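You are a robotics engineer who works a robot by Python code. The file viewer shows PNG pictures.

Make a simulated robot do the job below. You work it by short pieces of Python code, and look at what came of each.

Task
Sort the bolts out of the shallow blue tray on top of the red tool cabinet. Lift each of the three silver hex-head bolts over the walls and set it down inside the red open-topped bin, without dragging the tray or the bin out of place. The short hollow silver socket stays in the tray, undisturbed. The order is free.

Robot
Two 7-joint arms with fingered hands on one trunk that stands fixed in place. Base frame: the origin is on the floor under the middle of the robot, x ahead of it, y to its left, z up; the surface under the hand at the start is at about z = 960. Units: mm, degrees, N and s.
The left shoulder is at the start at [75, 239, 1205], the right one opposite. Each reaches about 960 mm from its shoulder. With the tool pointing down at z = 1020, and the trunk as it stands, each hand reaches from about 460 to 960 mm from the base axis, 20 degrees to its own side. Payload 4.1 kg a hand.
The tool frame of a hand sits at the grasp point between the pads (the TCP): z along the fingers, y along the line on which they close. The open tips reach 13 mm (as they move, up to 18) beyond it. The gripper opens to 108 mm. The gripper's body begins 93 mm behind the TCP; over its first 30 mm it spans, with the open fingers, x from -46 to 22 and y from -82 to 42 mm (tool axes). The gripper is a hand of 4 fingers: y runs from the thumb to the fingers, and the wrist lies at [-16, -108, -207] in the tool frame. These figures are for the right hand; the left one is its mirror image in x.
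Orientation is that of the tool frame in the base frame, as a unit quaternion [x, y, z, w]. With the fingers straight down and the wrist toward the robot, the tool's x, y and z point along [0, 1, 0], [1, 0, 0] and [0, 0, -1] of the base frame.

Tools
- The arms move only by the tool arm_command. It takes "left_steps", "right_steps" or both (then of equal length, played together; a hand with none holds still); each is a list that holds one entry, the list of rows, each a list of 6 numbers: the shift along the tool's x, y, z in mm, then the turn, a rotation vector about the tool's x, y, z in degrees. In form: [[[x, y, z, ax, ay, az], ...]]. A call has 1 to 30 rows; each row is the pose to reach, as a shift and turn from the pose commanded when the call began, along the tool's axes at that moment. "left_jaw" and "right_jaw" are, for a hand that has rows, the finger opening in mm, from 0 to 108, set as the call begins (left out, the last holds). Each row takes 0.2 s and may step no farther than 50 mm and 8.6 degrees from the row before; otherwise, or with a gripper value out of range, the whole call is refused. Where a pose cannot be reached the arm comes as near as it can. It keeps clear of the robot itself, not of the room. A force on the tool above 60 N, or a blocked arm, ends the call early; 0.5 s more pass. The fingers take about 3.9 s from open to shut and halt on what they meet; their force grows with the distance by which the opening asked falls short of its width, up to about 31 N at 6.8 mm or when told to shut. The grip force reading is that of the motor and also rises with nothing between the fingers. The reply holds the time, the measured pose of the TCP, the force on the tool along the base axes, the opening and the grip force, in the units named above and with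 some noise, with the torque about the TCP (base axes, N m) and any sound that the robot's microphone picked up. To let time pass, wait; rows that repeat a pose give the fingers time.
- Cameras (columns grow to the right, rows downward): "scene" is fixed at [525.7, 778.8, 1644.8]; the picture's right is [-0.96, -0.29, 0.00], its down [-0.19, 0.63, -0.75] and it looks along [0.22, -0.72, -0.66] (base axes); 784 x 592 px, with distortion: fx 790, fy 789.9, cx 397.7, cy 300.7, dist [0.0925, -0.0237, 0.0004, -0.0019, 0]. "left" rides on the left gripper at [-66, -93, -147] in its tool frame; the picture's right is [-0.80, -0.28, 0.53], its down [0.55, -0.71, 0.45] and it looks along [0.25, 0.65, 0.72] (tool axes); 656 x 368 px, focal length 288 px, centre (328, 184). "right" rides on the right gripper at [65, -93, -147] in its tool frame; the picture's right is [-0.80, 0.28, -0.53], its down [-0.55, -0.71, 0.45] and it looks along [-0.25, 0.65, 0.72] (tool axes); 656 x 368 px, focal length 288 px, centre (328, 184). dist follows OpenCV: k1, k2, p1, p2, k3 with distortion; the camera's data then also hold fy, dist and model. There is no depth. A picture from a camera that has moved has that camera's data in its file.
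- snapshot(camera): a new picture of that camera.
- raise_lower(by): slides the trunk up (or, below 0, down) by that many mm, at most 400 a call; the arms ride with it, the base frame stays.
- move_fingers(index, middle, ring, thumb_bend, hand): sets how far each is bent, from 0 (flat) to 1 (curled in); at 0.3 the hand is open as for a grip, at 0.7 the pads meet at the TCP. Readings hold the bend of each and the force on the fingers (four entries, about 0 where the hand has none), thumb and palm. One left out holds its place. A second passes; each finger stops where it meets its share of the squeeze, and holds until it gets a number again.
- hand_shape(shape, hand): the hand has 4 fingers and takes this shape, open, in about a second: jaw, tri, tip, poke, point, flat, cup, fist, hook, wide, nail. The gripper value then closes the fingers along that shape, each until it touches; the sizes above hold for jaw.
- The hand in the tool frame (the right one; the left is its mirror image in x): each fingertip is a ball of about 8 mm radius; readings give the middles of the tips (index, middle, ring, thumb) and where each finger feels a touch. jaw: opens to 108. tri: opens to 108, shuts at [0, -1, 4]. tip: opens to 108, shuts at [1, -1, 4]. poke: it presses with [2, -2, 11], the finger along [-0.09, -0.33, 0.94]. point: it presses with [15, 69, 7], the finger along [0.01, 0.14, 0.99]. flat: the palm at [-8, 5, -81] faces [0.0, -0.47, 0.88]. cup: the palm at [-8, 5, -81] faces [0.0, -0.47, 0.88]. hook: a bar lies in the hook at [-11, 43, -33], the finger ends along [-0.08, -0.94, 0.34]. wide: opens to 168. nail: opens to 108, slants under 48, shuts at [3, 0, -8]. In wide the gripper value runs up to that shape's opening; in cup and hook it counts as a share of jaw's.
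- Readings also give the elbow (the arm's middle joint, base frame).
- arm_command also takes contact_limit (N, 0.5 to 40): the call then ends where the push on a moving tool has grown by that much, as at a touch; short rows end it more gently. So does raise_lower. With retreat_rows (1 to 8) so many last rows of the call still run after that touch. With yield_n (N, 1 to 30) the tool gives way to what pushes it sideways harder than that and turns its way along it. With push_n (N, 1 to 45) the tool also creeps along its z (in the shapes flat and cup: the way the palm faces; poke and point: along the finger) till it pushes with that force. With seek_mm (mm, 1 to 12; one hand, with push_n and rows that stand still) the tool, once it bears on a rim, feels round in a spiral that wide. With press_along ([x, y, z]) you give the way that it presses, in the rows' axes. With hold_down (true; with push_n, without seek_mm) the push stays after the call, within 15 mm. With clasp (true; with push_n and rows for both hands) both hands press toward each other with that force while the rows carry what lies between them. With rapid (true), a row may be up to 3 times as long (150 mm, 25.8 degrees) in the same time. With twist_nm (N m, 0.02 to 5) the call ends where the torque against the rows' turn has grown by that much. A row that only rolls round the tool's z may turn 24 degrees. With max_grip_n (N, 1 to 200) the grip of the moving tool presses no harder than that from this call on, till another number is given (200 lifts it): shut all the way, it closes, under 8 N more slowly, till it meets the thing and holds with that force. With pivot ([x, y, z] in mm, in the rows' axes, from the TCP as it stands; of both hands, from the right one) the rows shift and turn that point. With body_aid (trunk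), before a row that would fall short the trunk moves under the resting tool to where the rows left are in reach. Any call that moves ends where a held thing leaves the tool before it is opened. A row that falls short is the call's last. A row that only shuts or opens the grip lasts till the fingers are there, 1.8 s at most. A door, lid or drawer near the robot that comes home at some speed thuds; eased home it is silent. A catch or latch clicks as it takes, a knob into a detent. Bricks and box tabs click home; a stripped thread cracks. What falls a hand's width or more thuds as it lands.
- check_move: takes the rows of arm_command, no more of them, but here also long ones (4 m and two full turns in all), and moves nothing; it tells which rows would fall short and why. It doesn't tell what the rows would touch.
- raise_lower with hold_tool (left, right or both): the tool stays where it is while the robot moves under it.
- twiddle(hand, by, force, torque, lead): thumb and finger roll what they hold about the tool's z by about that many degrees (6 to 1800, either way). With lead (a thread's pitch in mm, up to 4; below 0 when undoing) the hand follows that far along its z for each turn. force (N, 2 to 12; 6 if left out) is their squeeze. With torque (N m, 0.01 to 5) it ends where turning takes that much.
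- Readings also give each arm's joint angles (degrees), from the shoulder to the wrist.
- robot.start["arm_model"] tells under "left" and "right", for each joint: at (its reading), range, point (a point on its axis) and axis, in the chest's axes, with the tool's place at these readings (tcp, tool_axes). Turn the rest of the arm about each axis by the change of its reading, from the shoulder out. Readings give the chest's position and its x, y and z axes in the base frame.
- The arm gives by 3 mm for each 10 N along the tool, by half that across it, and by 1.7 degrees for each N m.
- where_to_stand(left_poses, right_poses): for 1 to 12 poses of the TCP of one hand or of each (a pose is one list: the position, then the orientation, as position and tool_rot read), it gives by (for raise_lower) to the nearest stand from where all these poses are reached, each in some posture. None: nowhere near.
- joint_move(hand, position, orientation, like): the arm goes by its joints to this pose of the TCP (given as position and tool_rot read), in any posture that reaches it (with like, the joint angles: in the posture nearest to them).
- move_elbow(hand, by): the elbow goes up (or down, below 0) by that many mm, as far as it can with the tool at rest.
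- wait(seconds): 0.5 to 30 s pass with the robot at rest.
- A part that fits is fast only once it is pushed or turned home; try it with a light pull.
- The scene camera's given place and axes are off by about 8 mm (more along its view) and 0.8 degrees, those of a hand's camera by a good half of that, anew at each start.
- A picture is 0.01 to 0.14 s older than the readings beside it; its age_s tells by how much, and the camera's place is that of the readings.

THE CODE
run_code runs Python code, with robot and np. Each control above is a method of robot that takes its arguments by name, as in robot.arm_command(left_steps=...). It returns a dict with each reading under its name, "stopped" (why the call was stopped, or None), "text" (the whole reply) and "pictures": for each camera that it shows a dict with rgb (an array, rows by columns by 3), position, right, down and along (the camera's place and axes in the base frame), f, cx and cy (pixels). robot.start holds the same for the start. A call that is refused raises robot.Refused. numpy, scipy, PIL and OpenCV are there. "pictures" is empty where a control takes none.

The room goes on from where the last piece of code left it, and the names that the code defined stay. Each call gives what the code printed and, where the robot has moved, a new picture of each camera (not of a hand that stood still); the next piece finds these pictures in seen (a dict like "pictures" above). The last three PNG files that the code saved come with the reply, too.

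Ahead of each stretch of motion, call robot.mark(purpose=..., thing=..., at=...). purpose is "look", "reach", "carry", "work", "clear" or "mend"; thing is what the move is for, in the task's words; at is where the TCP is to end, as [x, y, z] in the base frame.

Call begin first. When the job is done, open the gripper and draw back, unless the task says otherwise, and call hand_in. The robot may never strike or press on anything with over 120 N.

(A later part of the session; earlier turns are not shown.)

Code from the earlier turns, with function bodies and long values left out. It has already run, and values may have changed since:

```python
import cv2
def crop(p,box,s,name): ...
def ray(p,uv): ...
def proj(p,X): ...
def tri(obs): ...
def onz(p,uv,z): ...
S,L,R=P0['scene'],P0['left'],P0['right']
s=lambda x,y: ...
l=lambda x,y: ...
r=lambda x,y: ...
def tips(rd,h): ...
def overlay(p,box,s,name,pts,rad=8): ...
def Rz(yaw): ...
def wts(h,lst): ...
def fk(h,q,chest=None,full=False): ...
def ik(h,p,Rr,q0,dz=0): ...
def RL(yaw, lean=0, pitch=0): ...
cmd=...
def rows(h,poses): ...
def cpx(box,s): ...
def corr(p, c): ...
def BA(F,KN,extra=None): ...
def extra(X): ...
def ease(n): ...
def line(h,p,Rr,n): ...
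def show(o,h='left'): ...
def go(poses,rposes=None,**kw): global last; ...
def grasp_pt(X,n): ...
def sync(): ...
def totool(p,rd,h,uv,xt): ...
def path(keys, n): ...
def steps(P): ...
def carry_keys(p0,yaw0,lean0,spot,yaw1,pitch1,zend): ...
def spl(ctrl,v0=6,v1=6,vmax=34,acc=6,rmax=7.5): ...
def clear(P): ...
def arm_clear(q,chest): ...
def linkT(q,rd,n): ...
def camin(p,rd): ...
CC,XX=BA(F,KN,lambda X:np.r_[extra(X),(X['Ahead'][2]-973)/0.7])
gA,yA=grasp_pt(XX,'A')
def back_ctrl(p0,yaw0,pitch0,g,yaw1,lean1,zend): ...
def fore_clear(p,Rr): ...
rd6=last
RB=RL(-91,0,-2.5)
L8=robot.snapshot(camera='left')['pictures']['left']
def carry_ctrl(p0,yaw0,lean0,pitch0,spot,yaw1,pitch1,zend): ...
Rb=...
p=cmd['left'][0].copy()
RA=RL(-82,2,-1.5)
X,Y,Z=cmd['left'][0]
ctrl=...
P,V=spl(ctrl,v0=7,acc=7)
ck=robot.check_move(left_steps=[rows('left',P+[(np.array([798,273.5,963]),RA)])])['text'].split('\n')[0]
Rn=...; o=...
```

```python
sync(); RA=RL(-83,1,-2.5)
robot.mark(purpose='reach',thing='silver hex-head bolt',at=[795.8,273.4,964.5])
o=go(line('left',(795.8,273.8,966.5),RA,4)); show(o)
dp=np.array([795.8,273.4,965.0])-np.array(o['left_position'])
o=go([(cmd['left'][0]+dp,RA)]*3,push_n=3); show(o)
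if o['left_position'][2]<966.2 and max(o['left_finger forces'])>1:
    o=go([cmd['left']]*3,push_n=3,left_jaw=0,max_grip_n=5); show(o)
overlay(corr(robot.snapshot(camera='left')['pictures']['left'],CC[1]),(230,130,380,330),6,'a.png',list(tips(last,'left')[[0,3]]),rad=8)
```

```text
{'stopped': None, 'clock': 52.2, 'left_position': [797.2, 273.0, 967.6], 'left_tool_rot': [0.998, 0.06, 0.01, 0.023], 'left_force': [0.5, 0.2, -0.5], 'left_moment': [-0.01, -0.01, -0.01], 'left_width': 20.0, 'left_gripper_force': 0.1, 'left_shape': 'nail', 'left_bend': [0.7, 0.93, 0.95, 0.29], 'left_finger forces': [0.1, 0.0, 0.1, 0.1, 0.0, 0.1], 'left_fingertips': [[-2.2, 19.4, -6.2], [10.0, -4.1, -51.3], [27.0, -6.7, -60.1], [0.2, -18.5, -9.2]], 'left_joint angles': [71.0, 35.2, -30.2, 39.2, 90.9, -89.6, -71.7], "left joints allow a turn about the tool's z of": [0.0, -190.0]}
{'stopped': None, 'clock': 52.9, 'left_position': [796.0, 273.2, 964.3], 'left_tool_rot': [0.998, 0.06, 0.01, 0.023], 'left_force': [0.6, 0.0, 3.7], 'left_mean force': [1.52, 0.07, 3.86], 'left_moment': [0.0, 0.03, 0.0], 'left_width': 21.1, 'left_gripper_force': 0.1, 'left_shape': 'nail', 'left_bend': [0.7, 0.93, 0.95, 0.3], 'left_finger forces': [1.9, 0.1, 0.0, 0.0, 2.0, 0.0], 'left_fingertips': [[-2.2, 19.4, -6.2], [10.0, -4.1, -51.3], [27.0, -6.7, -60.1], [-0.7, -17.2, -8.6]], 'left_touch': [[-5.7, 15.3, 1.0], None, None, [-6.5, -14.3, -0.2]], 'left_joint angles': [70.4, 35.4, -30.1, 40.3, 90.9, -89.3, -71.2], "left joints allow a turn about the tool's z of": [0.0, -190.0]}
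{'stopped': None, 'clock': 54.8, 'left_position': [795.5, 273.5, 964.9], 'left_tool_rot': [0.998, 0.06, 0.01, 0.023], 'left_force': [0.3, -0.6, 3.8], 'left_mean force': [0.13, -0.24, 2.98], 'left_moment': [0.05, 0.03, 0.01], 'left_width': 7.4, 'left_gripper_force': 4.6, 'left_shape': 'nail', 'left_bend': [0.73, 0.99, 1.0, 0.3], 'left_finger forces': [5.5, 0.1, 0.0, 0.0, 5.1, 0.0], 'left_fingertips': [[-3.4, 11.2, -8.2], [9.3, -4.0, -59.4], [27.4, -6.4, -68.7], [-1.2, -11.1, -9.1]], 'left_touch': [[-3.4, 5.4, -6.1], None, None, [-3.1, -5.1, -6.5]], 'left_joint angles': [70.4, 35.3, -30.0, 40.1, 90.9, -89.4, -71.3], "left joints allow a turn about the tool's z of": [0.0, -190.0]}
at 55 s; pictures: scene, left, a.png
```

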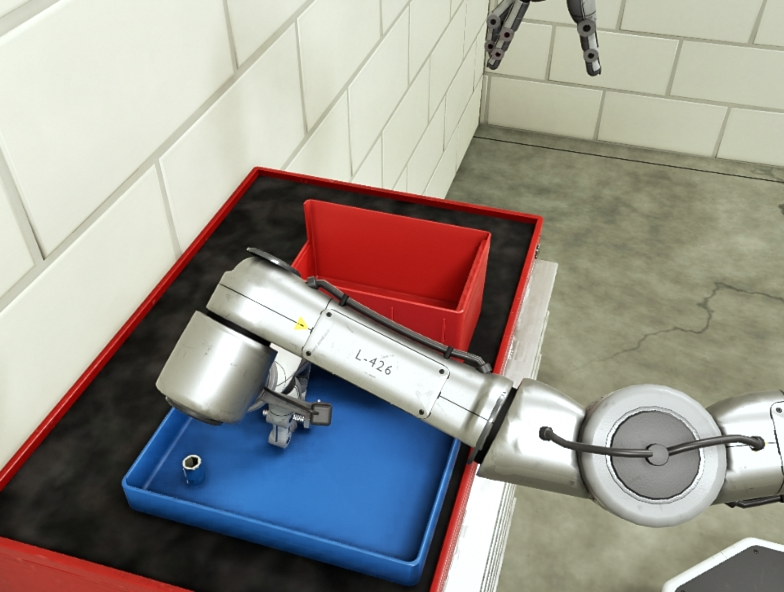

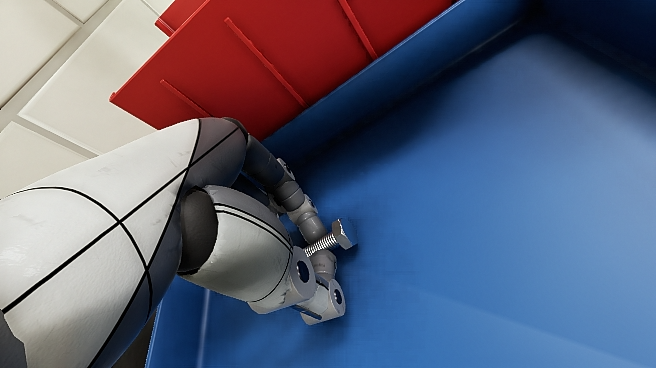

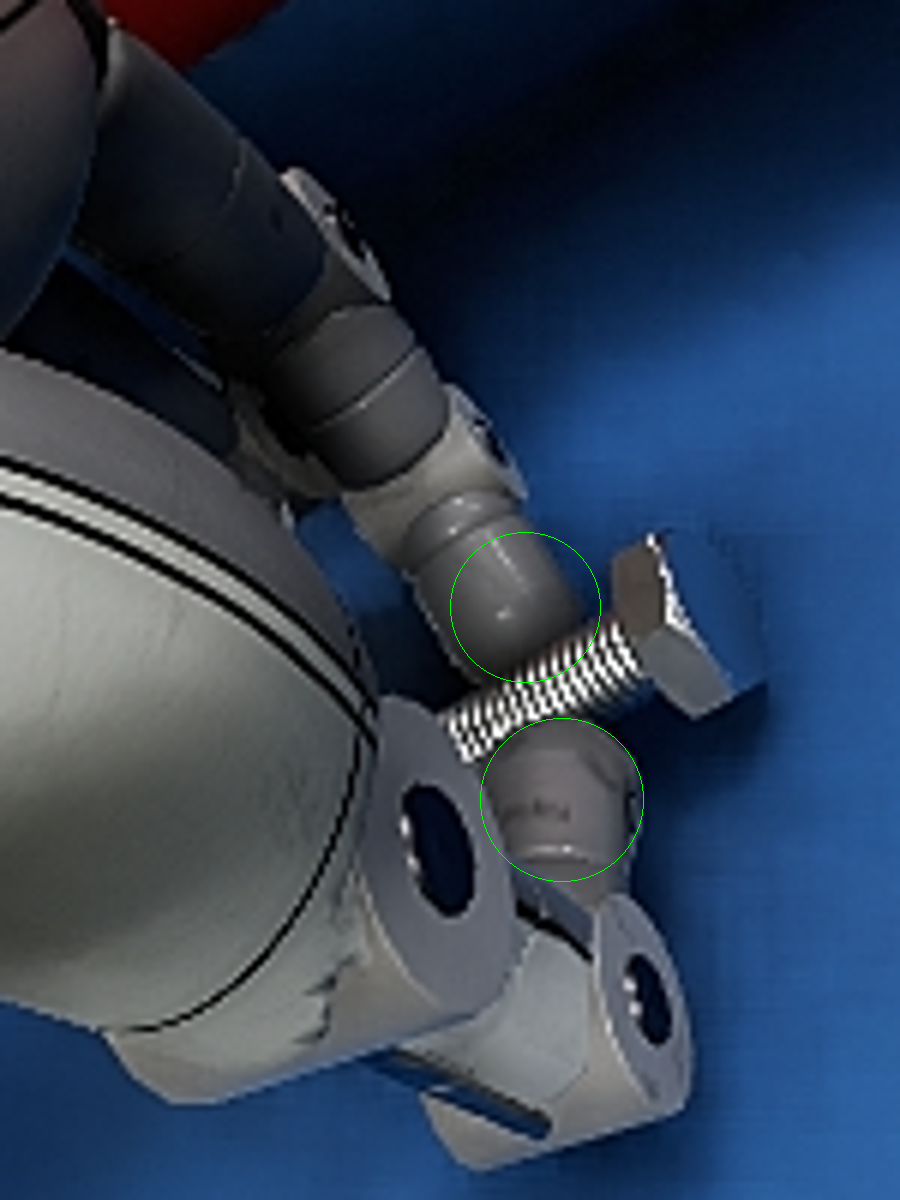

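```python
p=cmd['left'][0].copy()
P1=[(p+[0,0,z],RA) for z in (0.7,2.5,6,12,19)]
P2,V=spl(carry_ctrl(p+[0,0,19],-83,1,-2.5,(724,95),-12,11,980),v0=8,v1=5,acc=4,vmax=28,rmax=6.5)
P=P1+P2
ck=robot.check_move(left_steps=[rows('left',P)])['text'].split('\n')[0]
print(len(P),clear(P),max(s_[1] for s_ in steps(P)),clear([(np.array([724,95,965.]),RL(-12,0,11))]),fore_clear((724,95,965),RL(-12,0,11)),ck)
if min(clear(P))>8 and len(P)<=30 and ck.startswith('every'):
    robot.mark(purpose='carry',thing='silver hex-head bolt',at=[724,95,966])
    o=go(P,max_grip_n=7); show(o)
Rn=robot.snapshot(camera='right')['pictures']['right']; crop(Rn,(0,0,250,180),5,'b.png')
```

```text
28 [51, 51, 51, 51, 51, 51, 50, 49, 45, 44, 42, 40, 37, 38, 41, 45, 50, 51, 49, 46, 32, 26, 24, 24, 21, 21, 21, 21] 6.1 [14] 48 every row is in reach
{'stopped': None, 'clock': 61.6, 'left_position': [724.9, 95.3, 978.5], 'left_tool_rot': [0.775, 0.624, -0.06, -0.076], 'left_force': [-0.9, 0.0, -0.5], 'left_moment': [-0.01, 0.02, 0.0], 'left_width': 6.5, 'left_gripper_force': 7.2, 'left_shape': 'nail', 'left_bend': [0.73, 1.0, 1.0, 0.3], 'left_finger forces': [5.1, 0.0, 0.1, 0.0, 4.9, 0.1], 'left_fingertips': [[-2.8, 10.0, -8.1], [9.0, -3.2, -63.5], [26.8, -3.9, -69.9], [-1.2, -11.1, -9.1]], 'left_touch': [[-2.4, 4.9, -7.3], None, None, [-1.8, -3.8, -8.4]], 'left_joint angles': [63.3, 33.4, -47.7, 93.1, 51.0, -89.8, 47.2], "left joints allow a turn about the tool's z of": [90.0, -110.0]}
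at 62 s; pictures: scene, left, b.png
```

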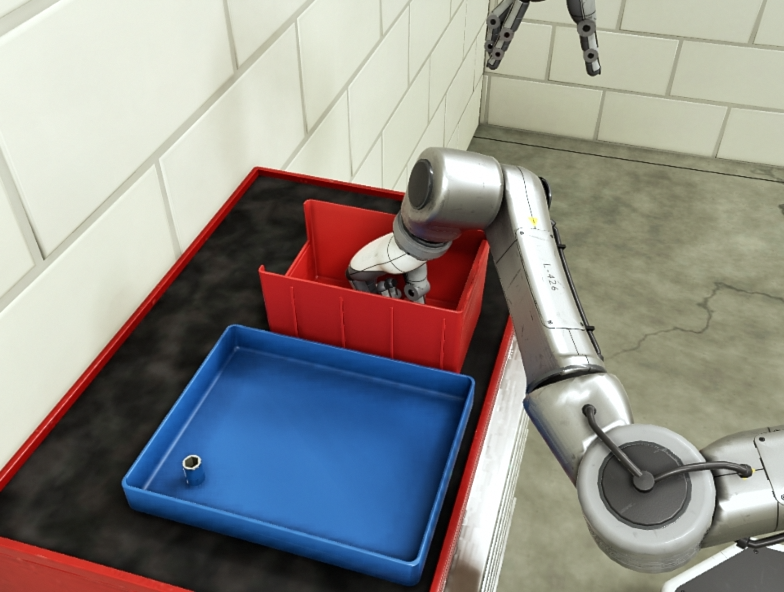

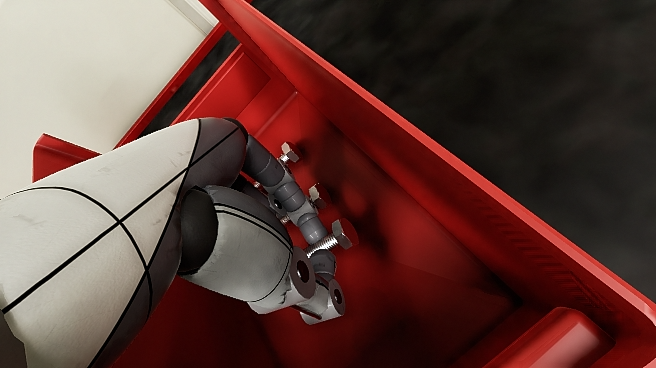

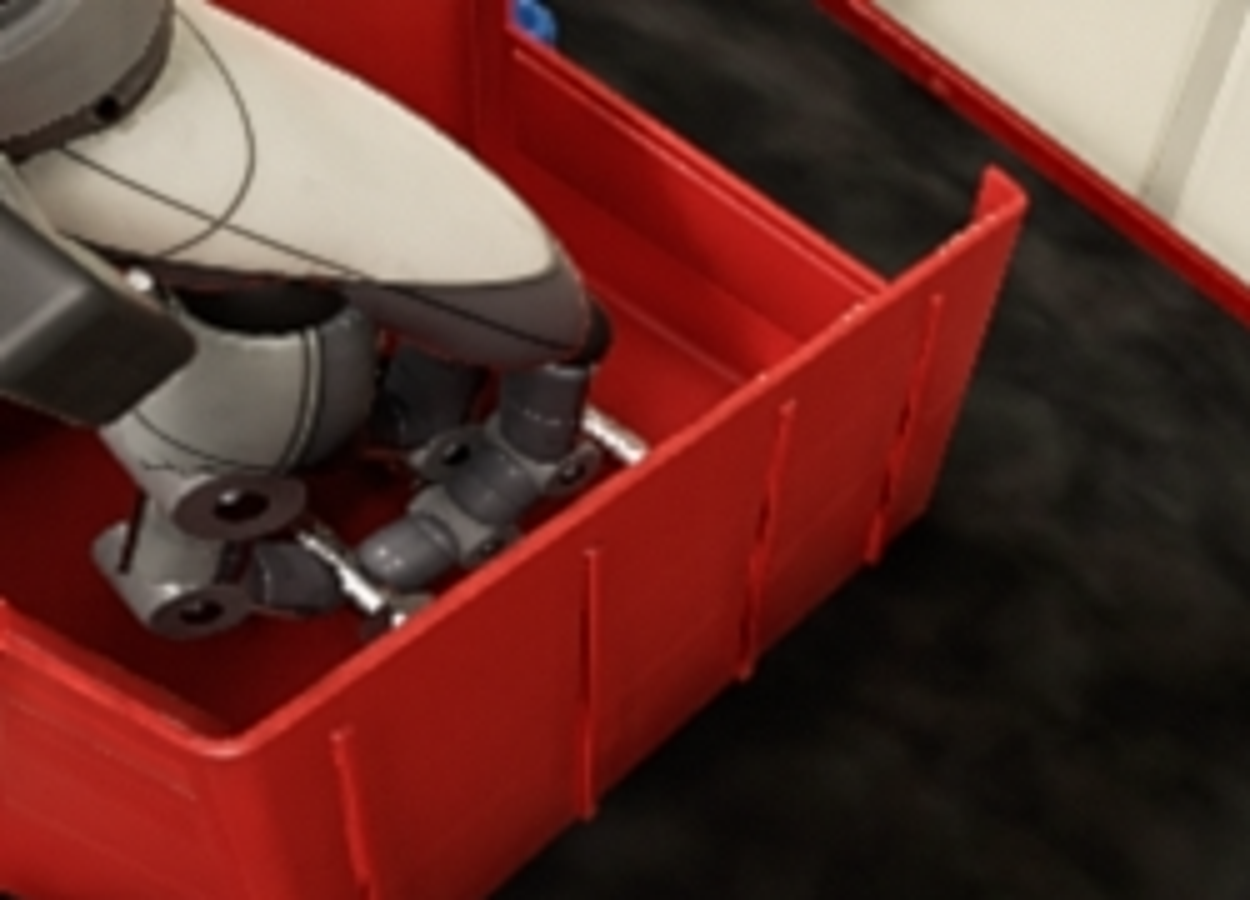

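```python
Rb=cmd['left'][1]
o=go([(np.array([724,95,z],float),Rb) for z in (976,972.5,970,968,966.5,965,963.5,962)],contact_limit=2); show(o)
if o['left_position'][2]<968.5 and o['left_width']>3:
    p=cmd['left'][0].copy(); cmd['left']=(p,Rb)
    robot.mark(purpose='clear',thing='silver hex-head bolt',at=[680,205,1205])
    o=go([(p+[0,0,.4],Rb),(p+[0,0,1],Rb),(p+[0,0,2],Rb)],left_jaw=18); show(o)
    X,Y,Z=cmd['left'][0]
    P,V=spl([(X,Y,Z,-12,0,11),(X+6,Y,1070,-12,0,11),(X+6,Y,1150,-12,0,9),(705,145,1195,-11,0,3),(680,205,1205,-10,0,0)],v0=7,v1=4,acc=5,vmax=28)
    print(len(P),clear(P))
    if o['left_width']>14 and min(clear(P))>8:
        o=go(P,left_jaw=100); show(o)
```

```text
{'stopped': "stopped in row 6 (left hand): the force on the tool changed by as much as was asked; the commanded pose now lies on the row's line, as far along as the tool got", 'clock': 63.3, 'left_position': [723.7, 96.2, 965.5], 'left_tool_rot': [0.775, 0.624, -0.06, -0.076], 'left_force': [-0.9, -0.1, 1.0], 'left_moment': [-0.02, 0.0, 0.01], 'left_width': 6.5, 'left_gripper_force': 7.0, 'left_shape': 'nail', 'left_bend': [0.73, 1.0, 1.0, 0.3], 'left_finger forces': [6.5, 0.0, 0.0, 0.0, 5.3, 0.0], 'left_fingertips': [[-2.8, 10.0, -8.1], [9.0, -3.2, -63.5], [26.8, -3.9, -69.9], [-1.2, -11.1, -9.1]], 'left_touch': [[-2.7, 5.5, -6.3], None, None, [-2.6, -4.5, -8.2]], 'left_joint angles': [62.2, 33.2, -48.2, 92.9, 50.0, -88.7, 47.1], "left joints allow a turn about the tool's z of": [90.0, -110.0]}
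{'stopped': None, 'clock': 65.2, 'left_position': [722.7, 95.1, 968.9], 'left_tool_rot': [0.775, 0.624, -0.06, -0.076], 'left_force': [-0.1, 0.6, -0.8], 'left_moment': [-0.01, -0.01, 0.0], 'left_width': 18.5, 'left_gripper_force': 0.1, 'left_shape': 'nail', 'left_bend': [0.71, 0.98, 1.0, 0.3], 'left_finger forces': [0.0, 0.0, 0.1, 0.0, 0.0, 0.0], 'left_fingertips': [[-1.8, 16.0, -7.5], [8.4, -3.1, -59.3], [26.8, -5.8, -66.7], [-1.2, -17.0, -9.4]], 'left_joint angles': [62.4, 33.2, -48.1, 93.0, 50.2, -88.9, 47.1], "left joints allow a turn about the tool's z of": [90.0, -110.0]}
16 [22, 22, 22, 24, 25, 26, 32, 52, 69, 85, 98, 104, 109, 112, 113, 114]
{'stopped': None, 'clock': 69.1, 'left_position': [682.8, 204.0, 1206.3], 'left_tool_rot': [0.768, 0.64, 0.001, -0.002], 'left_force': [-0.3, -0.8, 0.1], 'left_moment': [0.0, -0.04, -0.02], 'left_width': 100.1, 'left_gripper_force': 0.0, 'left_shape': 'nail', 'left_bend': [0.32, 0.93, 0.95, 0.32], 'left_finger forces': [0.1, 0.0, 0.1, 0.0, 0.0, 0.0], 'left_fingertips': [[-0.3, 58.2, 4.3], [9.1, -4.5, -50.7], [26.2, -6.5, -60.2], [7.5, -58.3, 3.2]], 'left_joint angles': [72.3, 53.1, -33.8, 108.9, 65.4, -99.3, 48.5], "left joints allow a turn about the tool's z of": [120.0, -150.0]}
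at 69 s; pictures: scene, left
```

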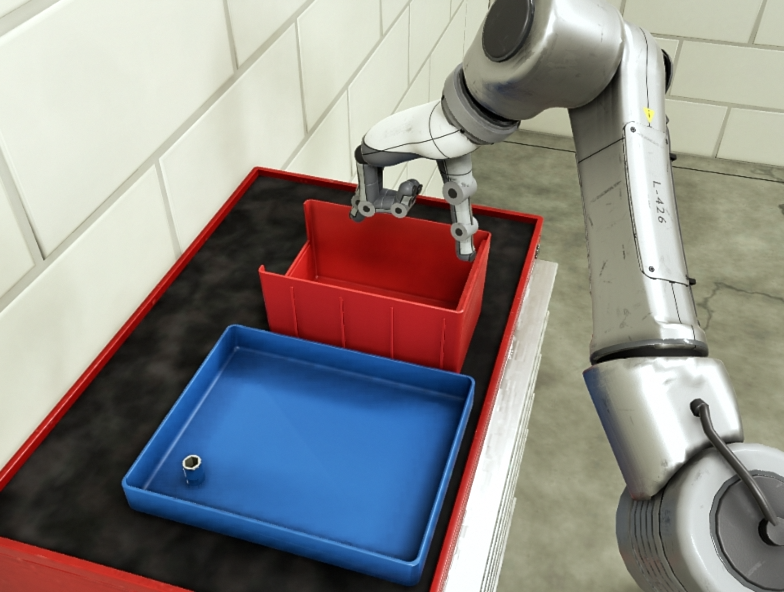

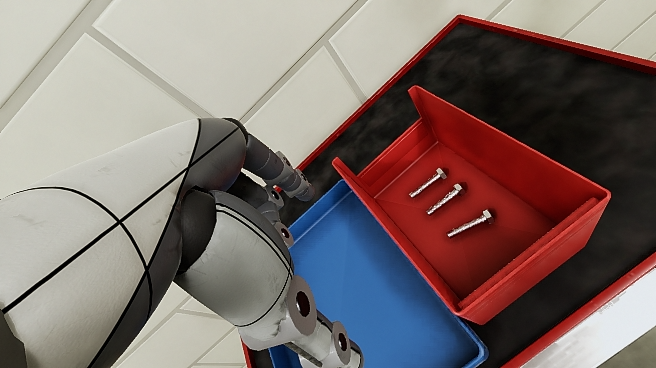

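```python
a=np.asarray(S['rgb']).astype(np.uint8); b=np.asarray(seen['scene']['rgb']).astype(np.uint8)
for nm,(u,v) in {'socket':(192,467),'tray far left':(128,487),'tray near left':(415,568),'tray far right':(232,330),'bin far left':(264,272),'bin near left':(460,318)}.items():
    t=a[v-12:v+12,u-12:u+12]; w=b[v-22:v+22,u-22:u+22]
    m=cv2.matchTemplate(w,t,cv2.TM_CCOEFF_NORMED); _,sc,_,loc=cv2.minMaxLoc(m)
    print(nm,np.array(loc)-10,round(sc,2))
```

```text
socket [0 0] 0.99
tray far left [0 0] 0.99
tray near left [0 0] 0.99
tray far right [0 0] 0.99
bin far left [0 0] 1.0
bin near left [0 0] 0.99
at 69 s; pictures: none, as the robot has not moved
```

Request:
hand_in()

```text
Handed in.
```

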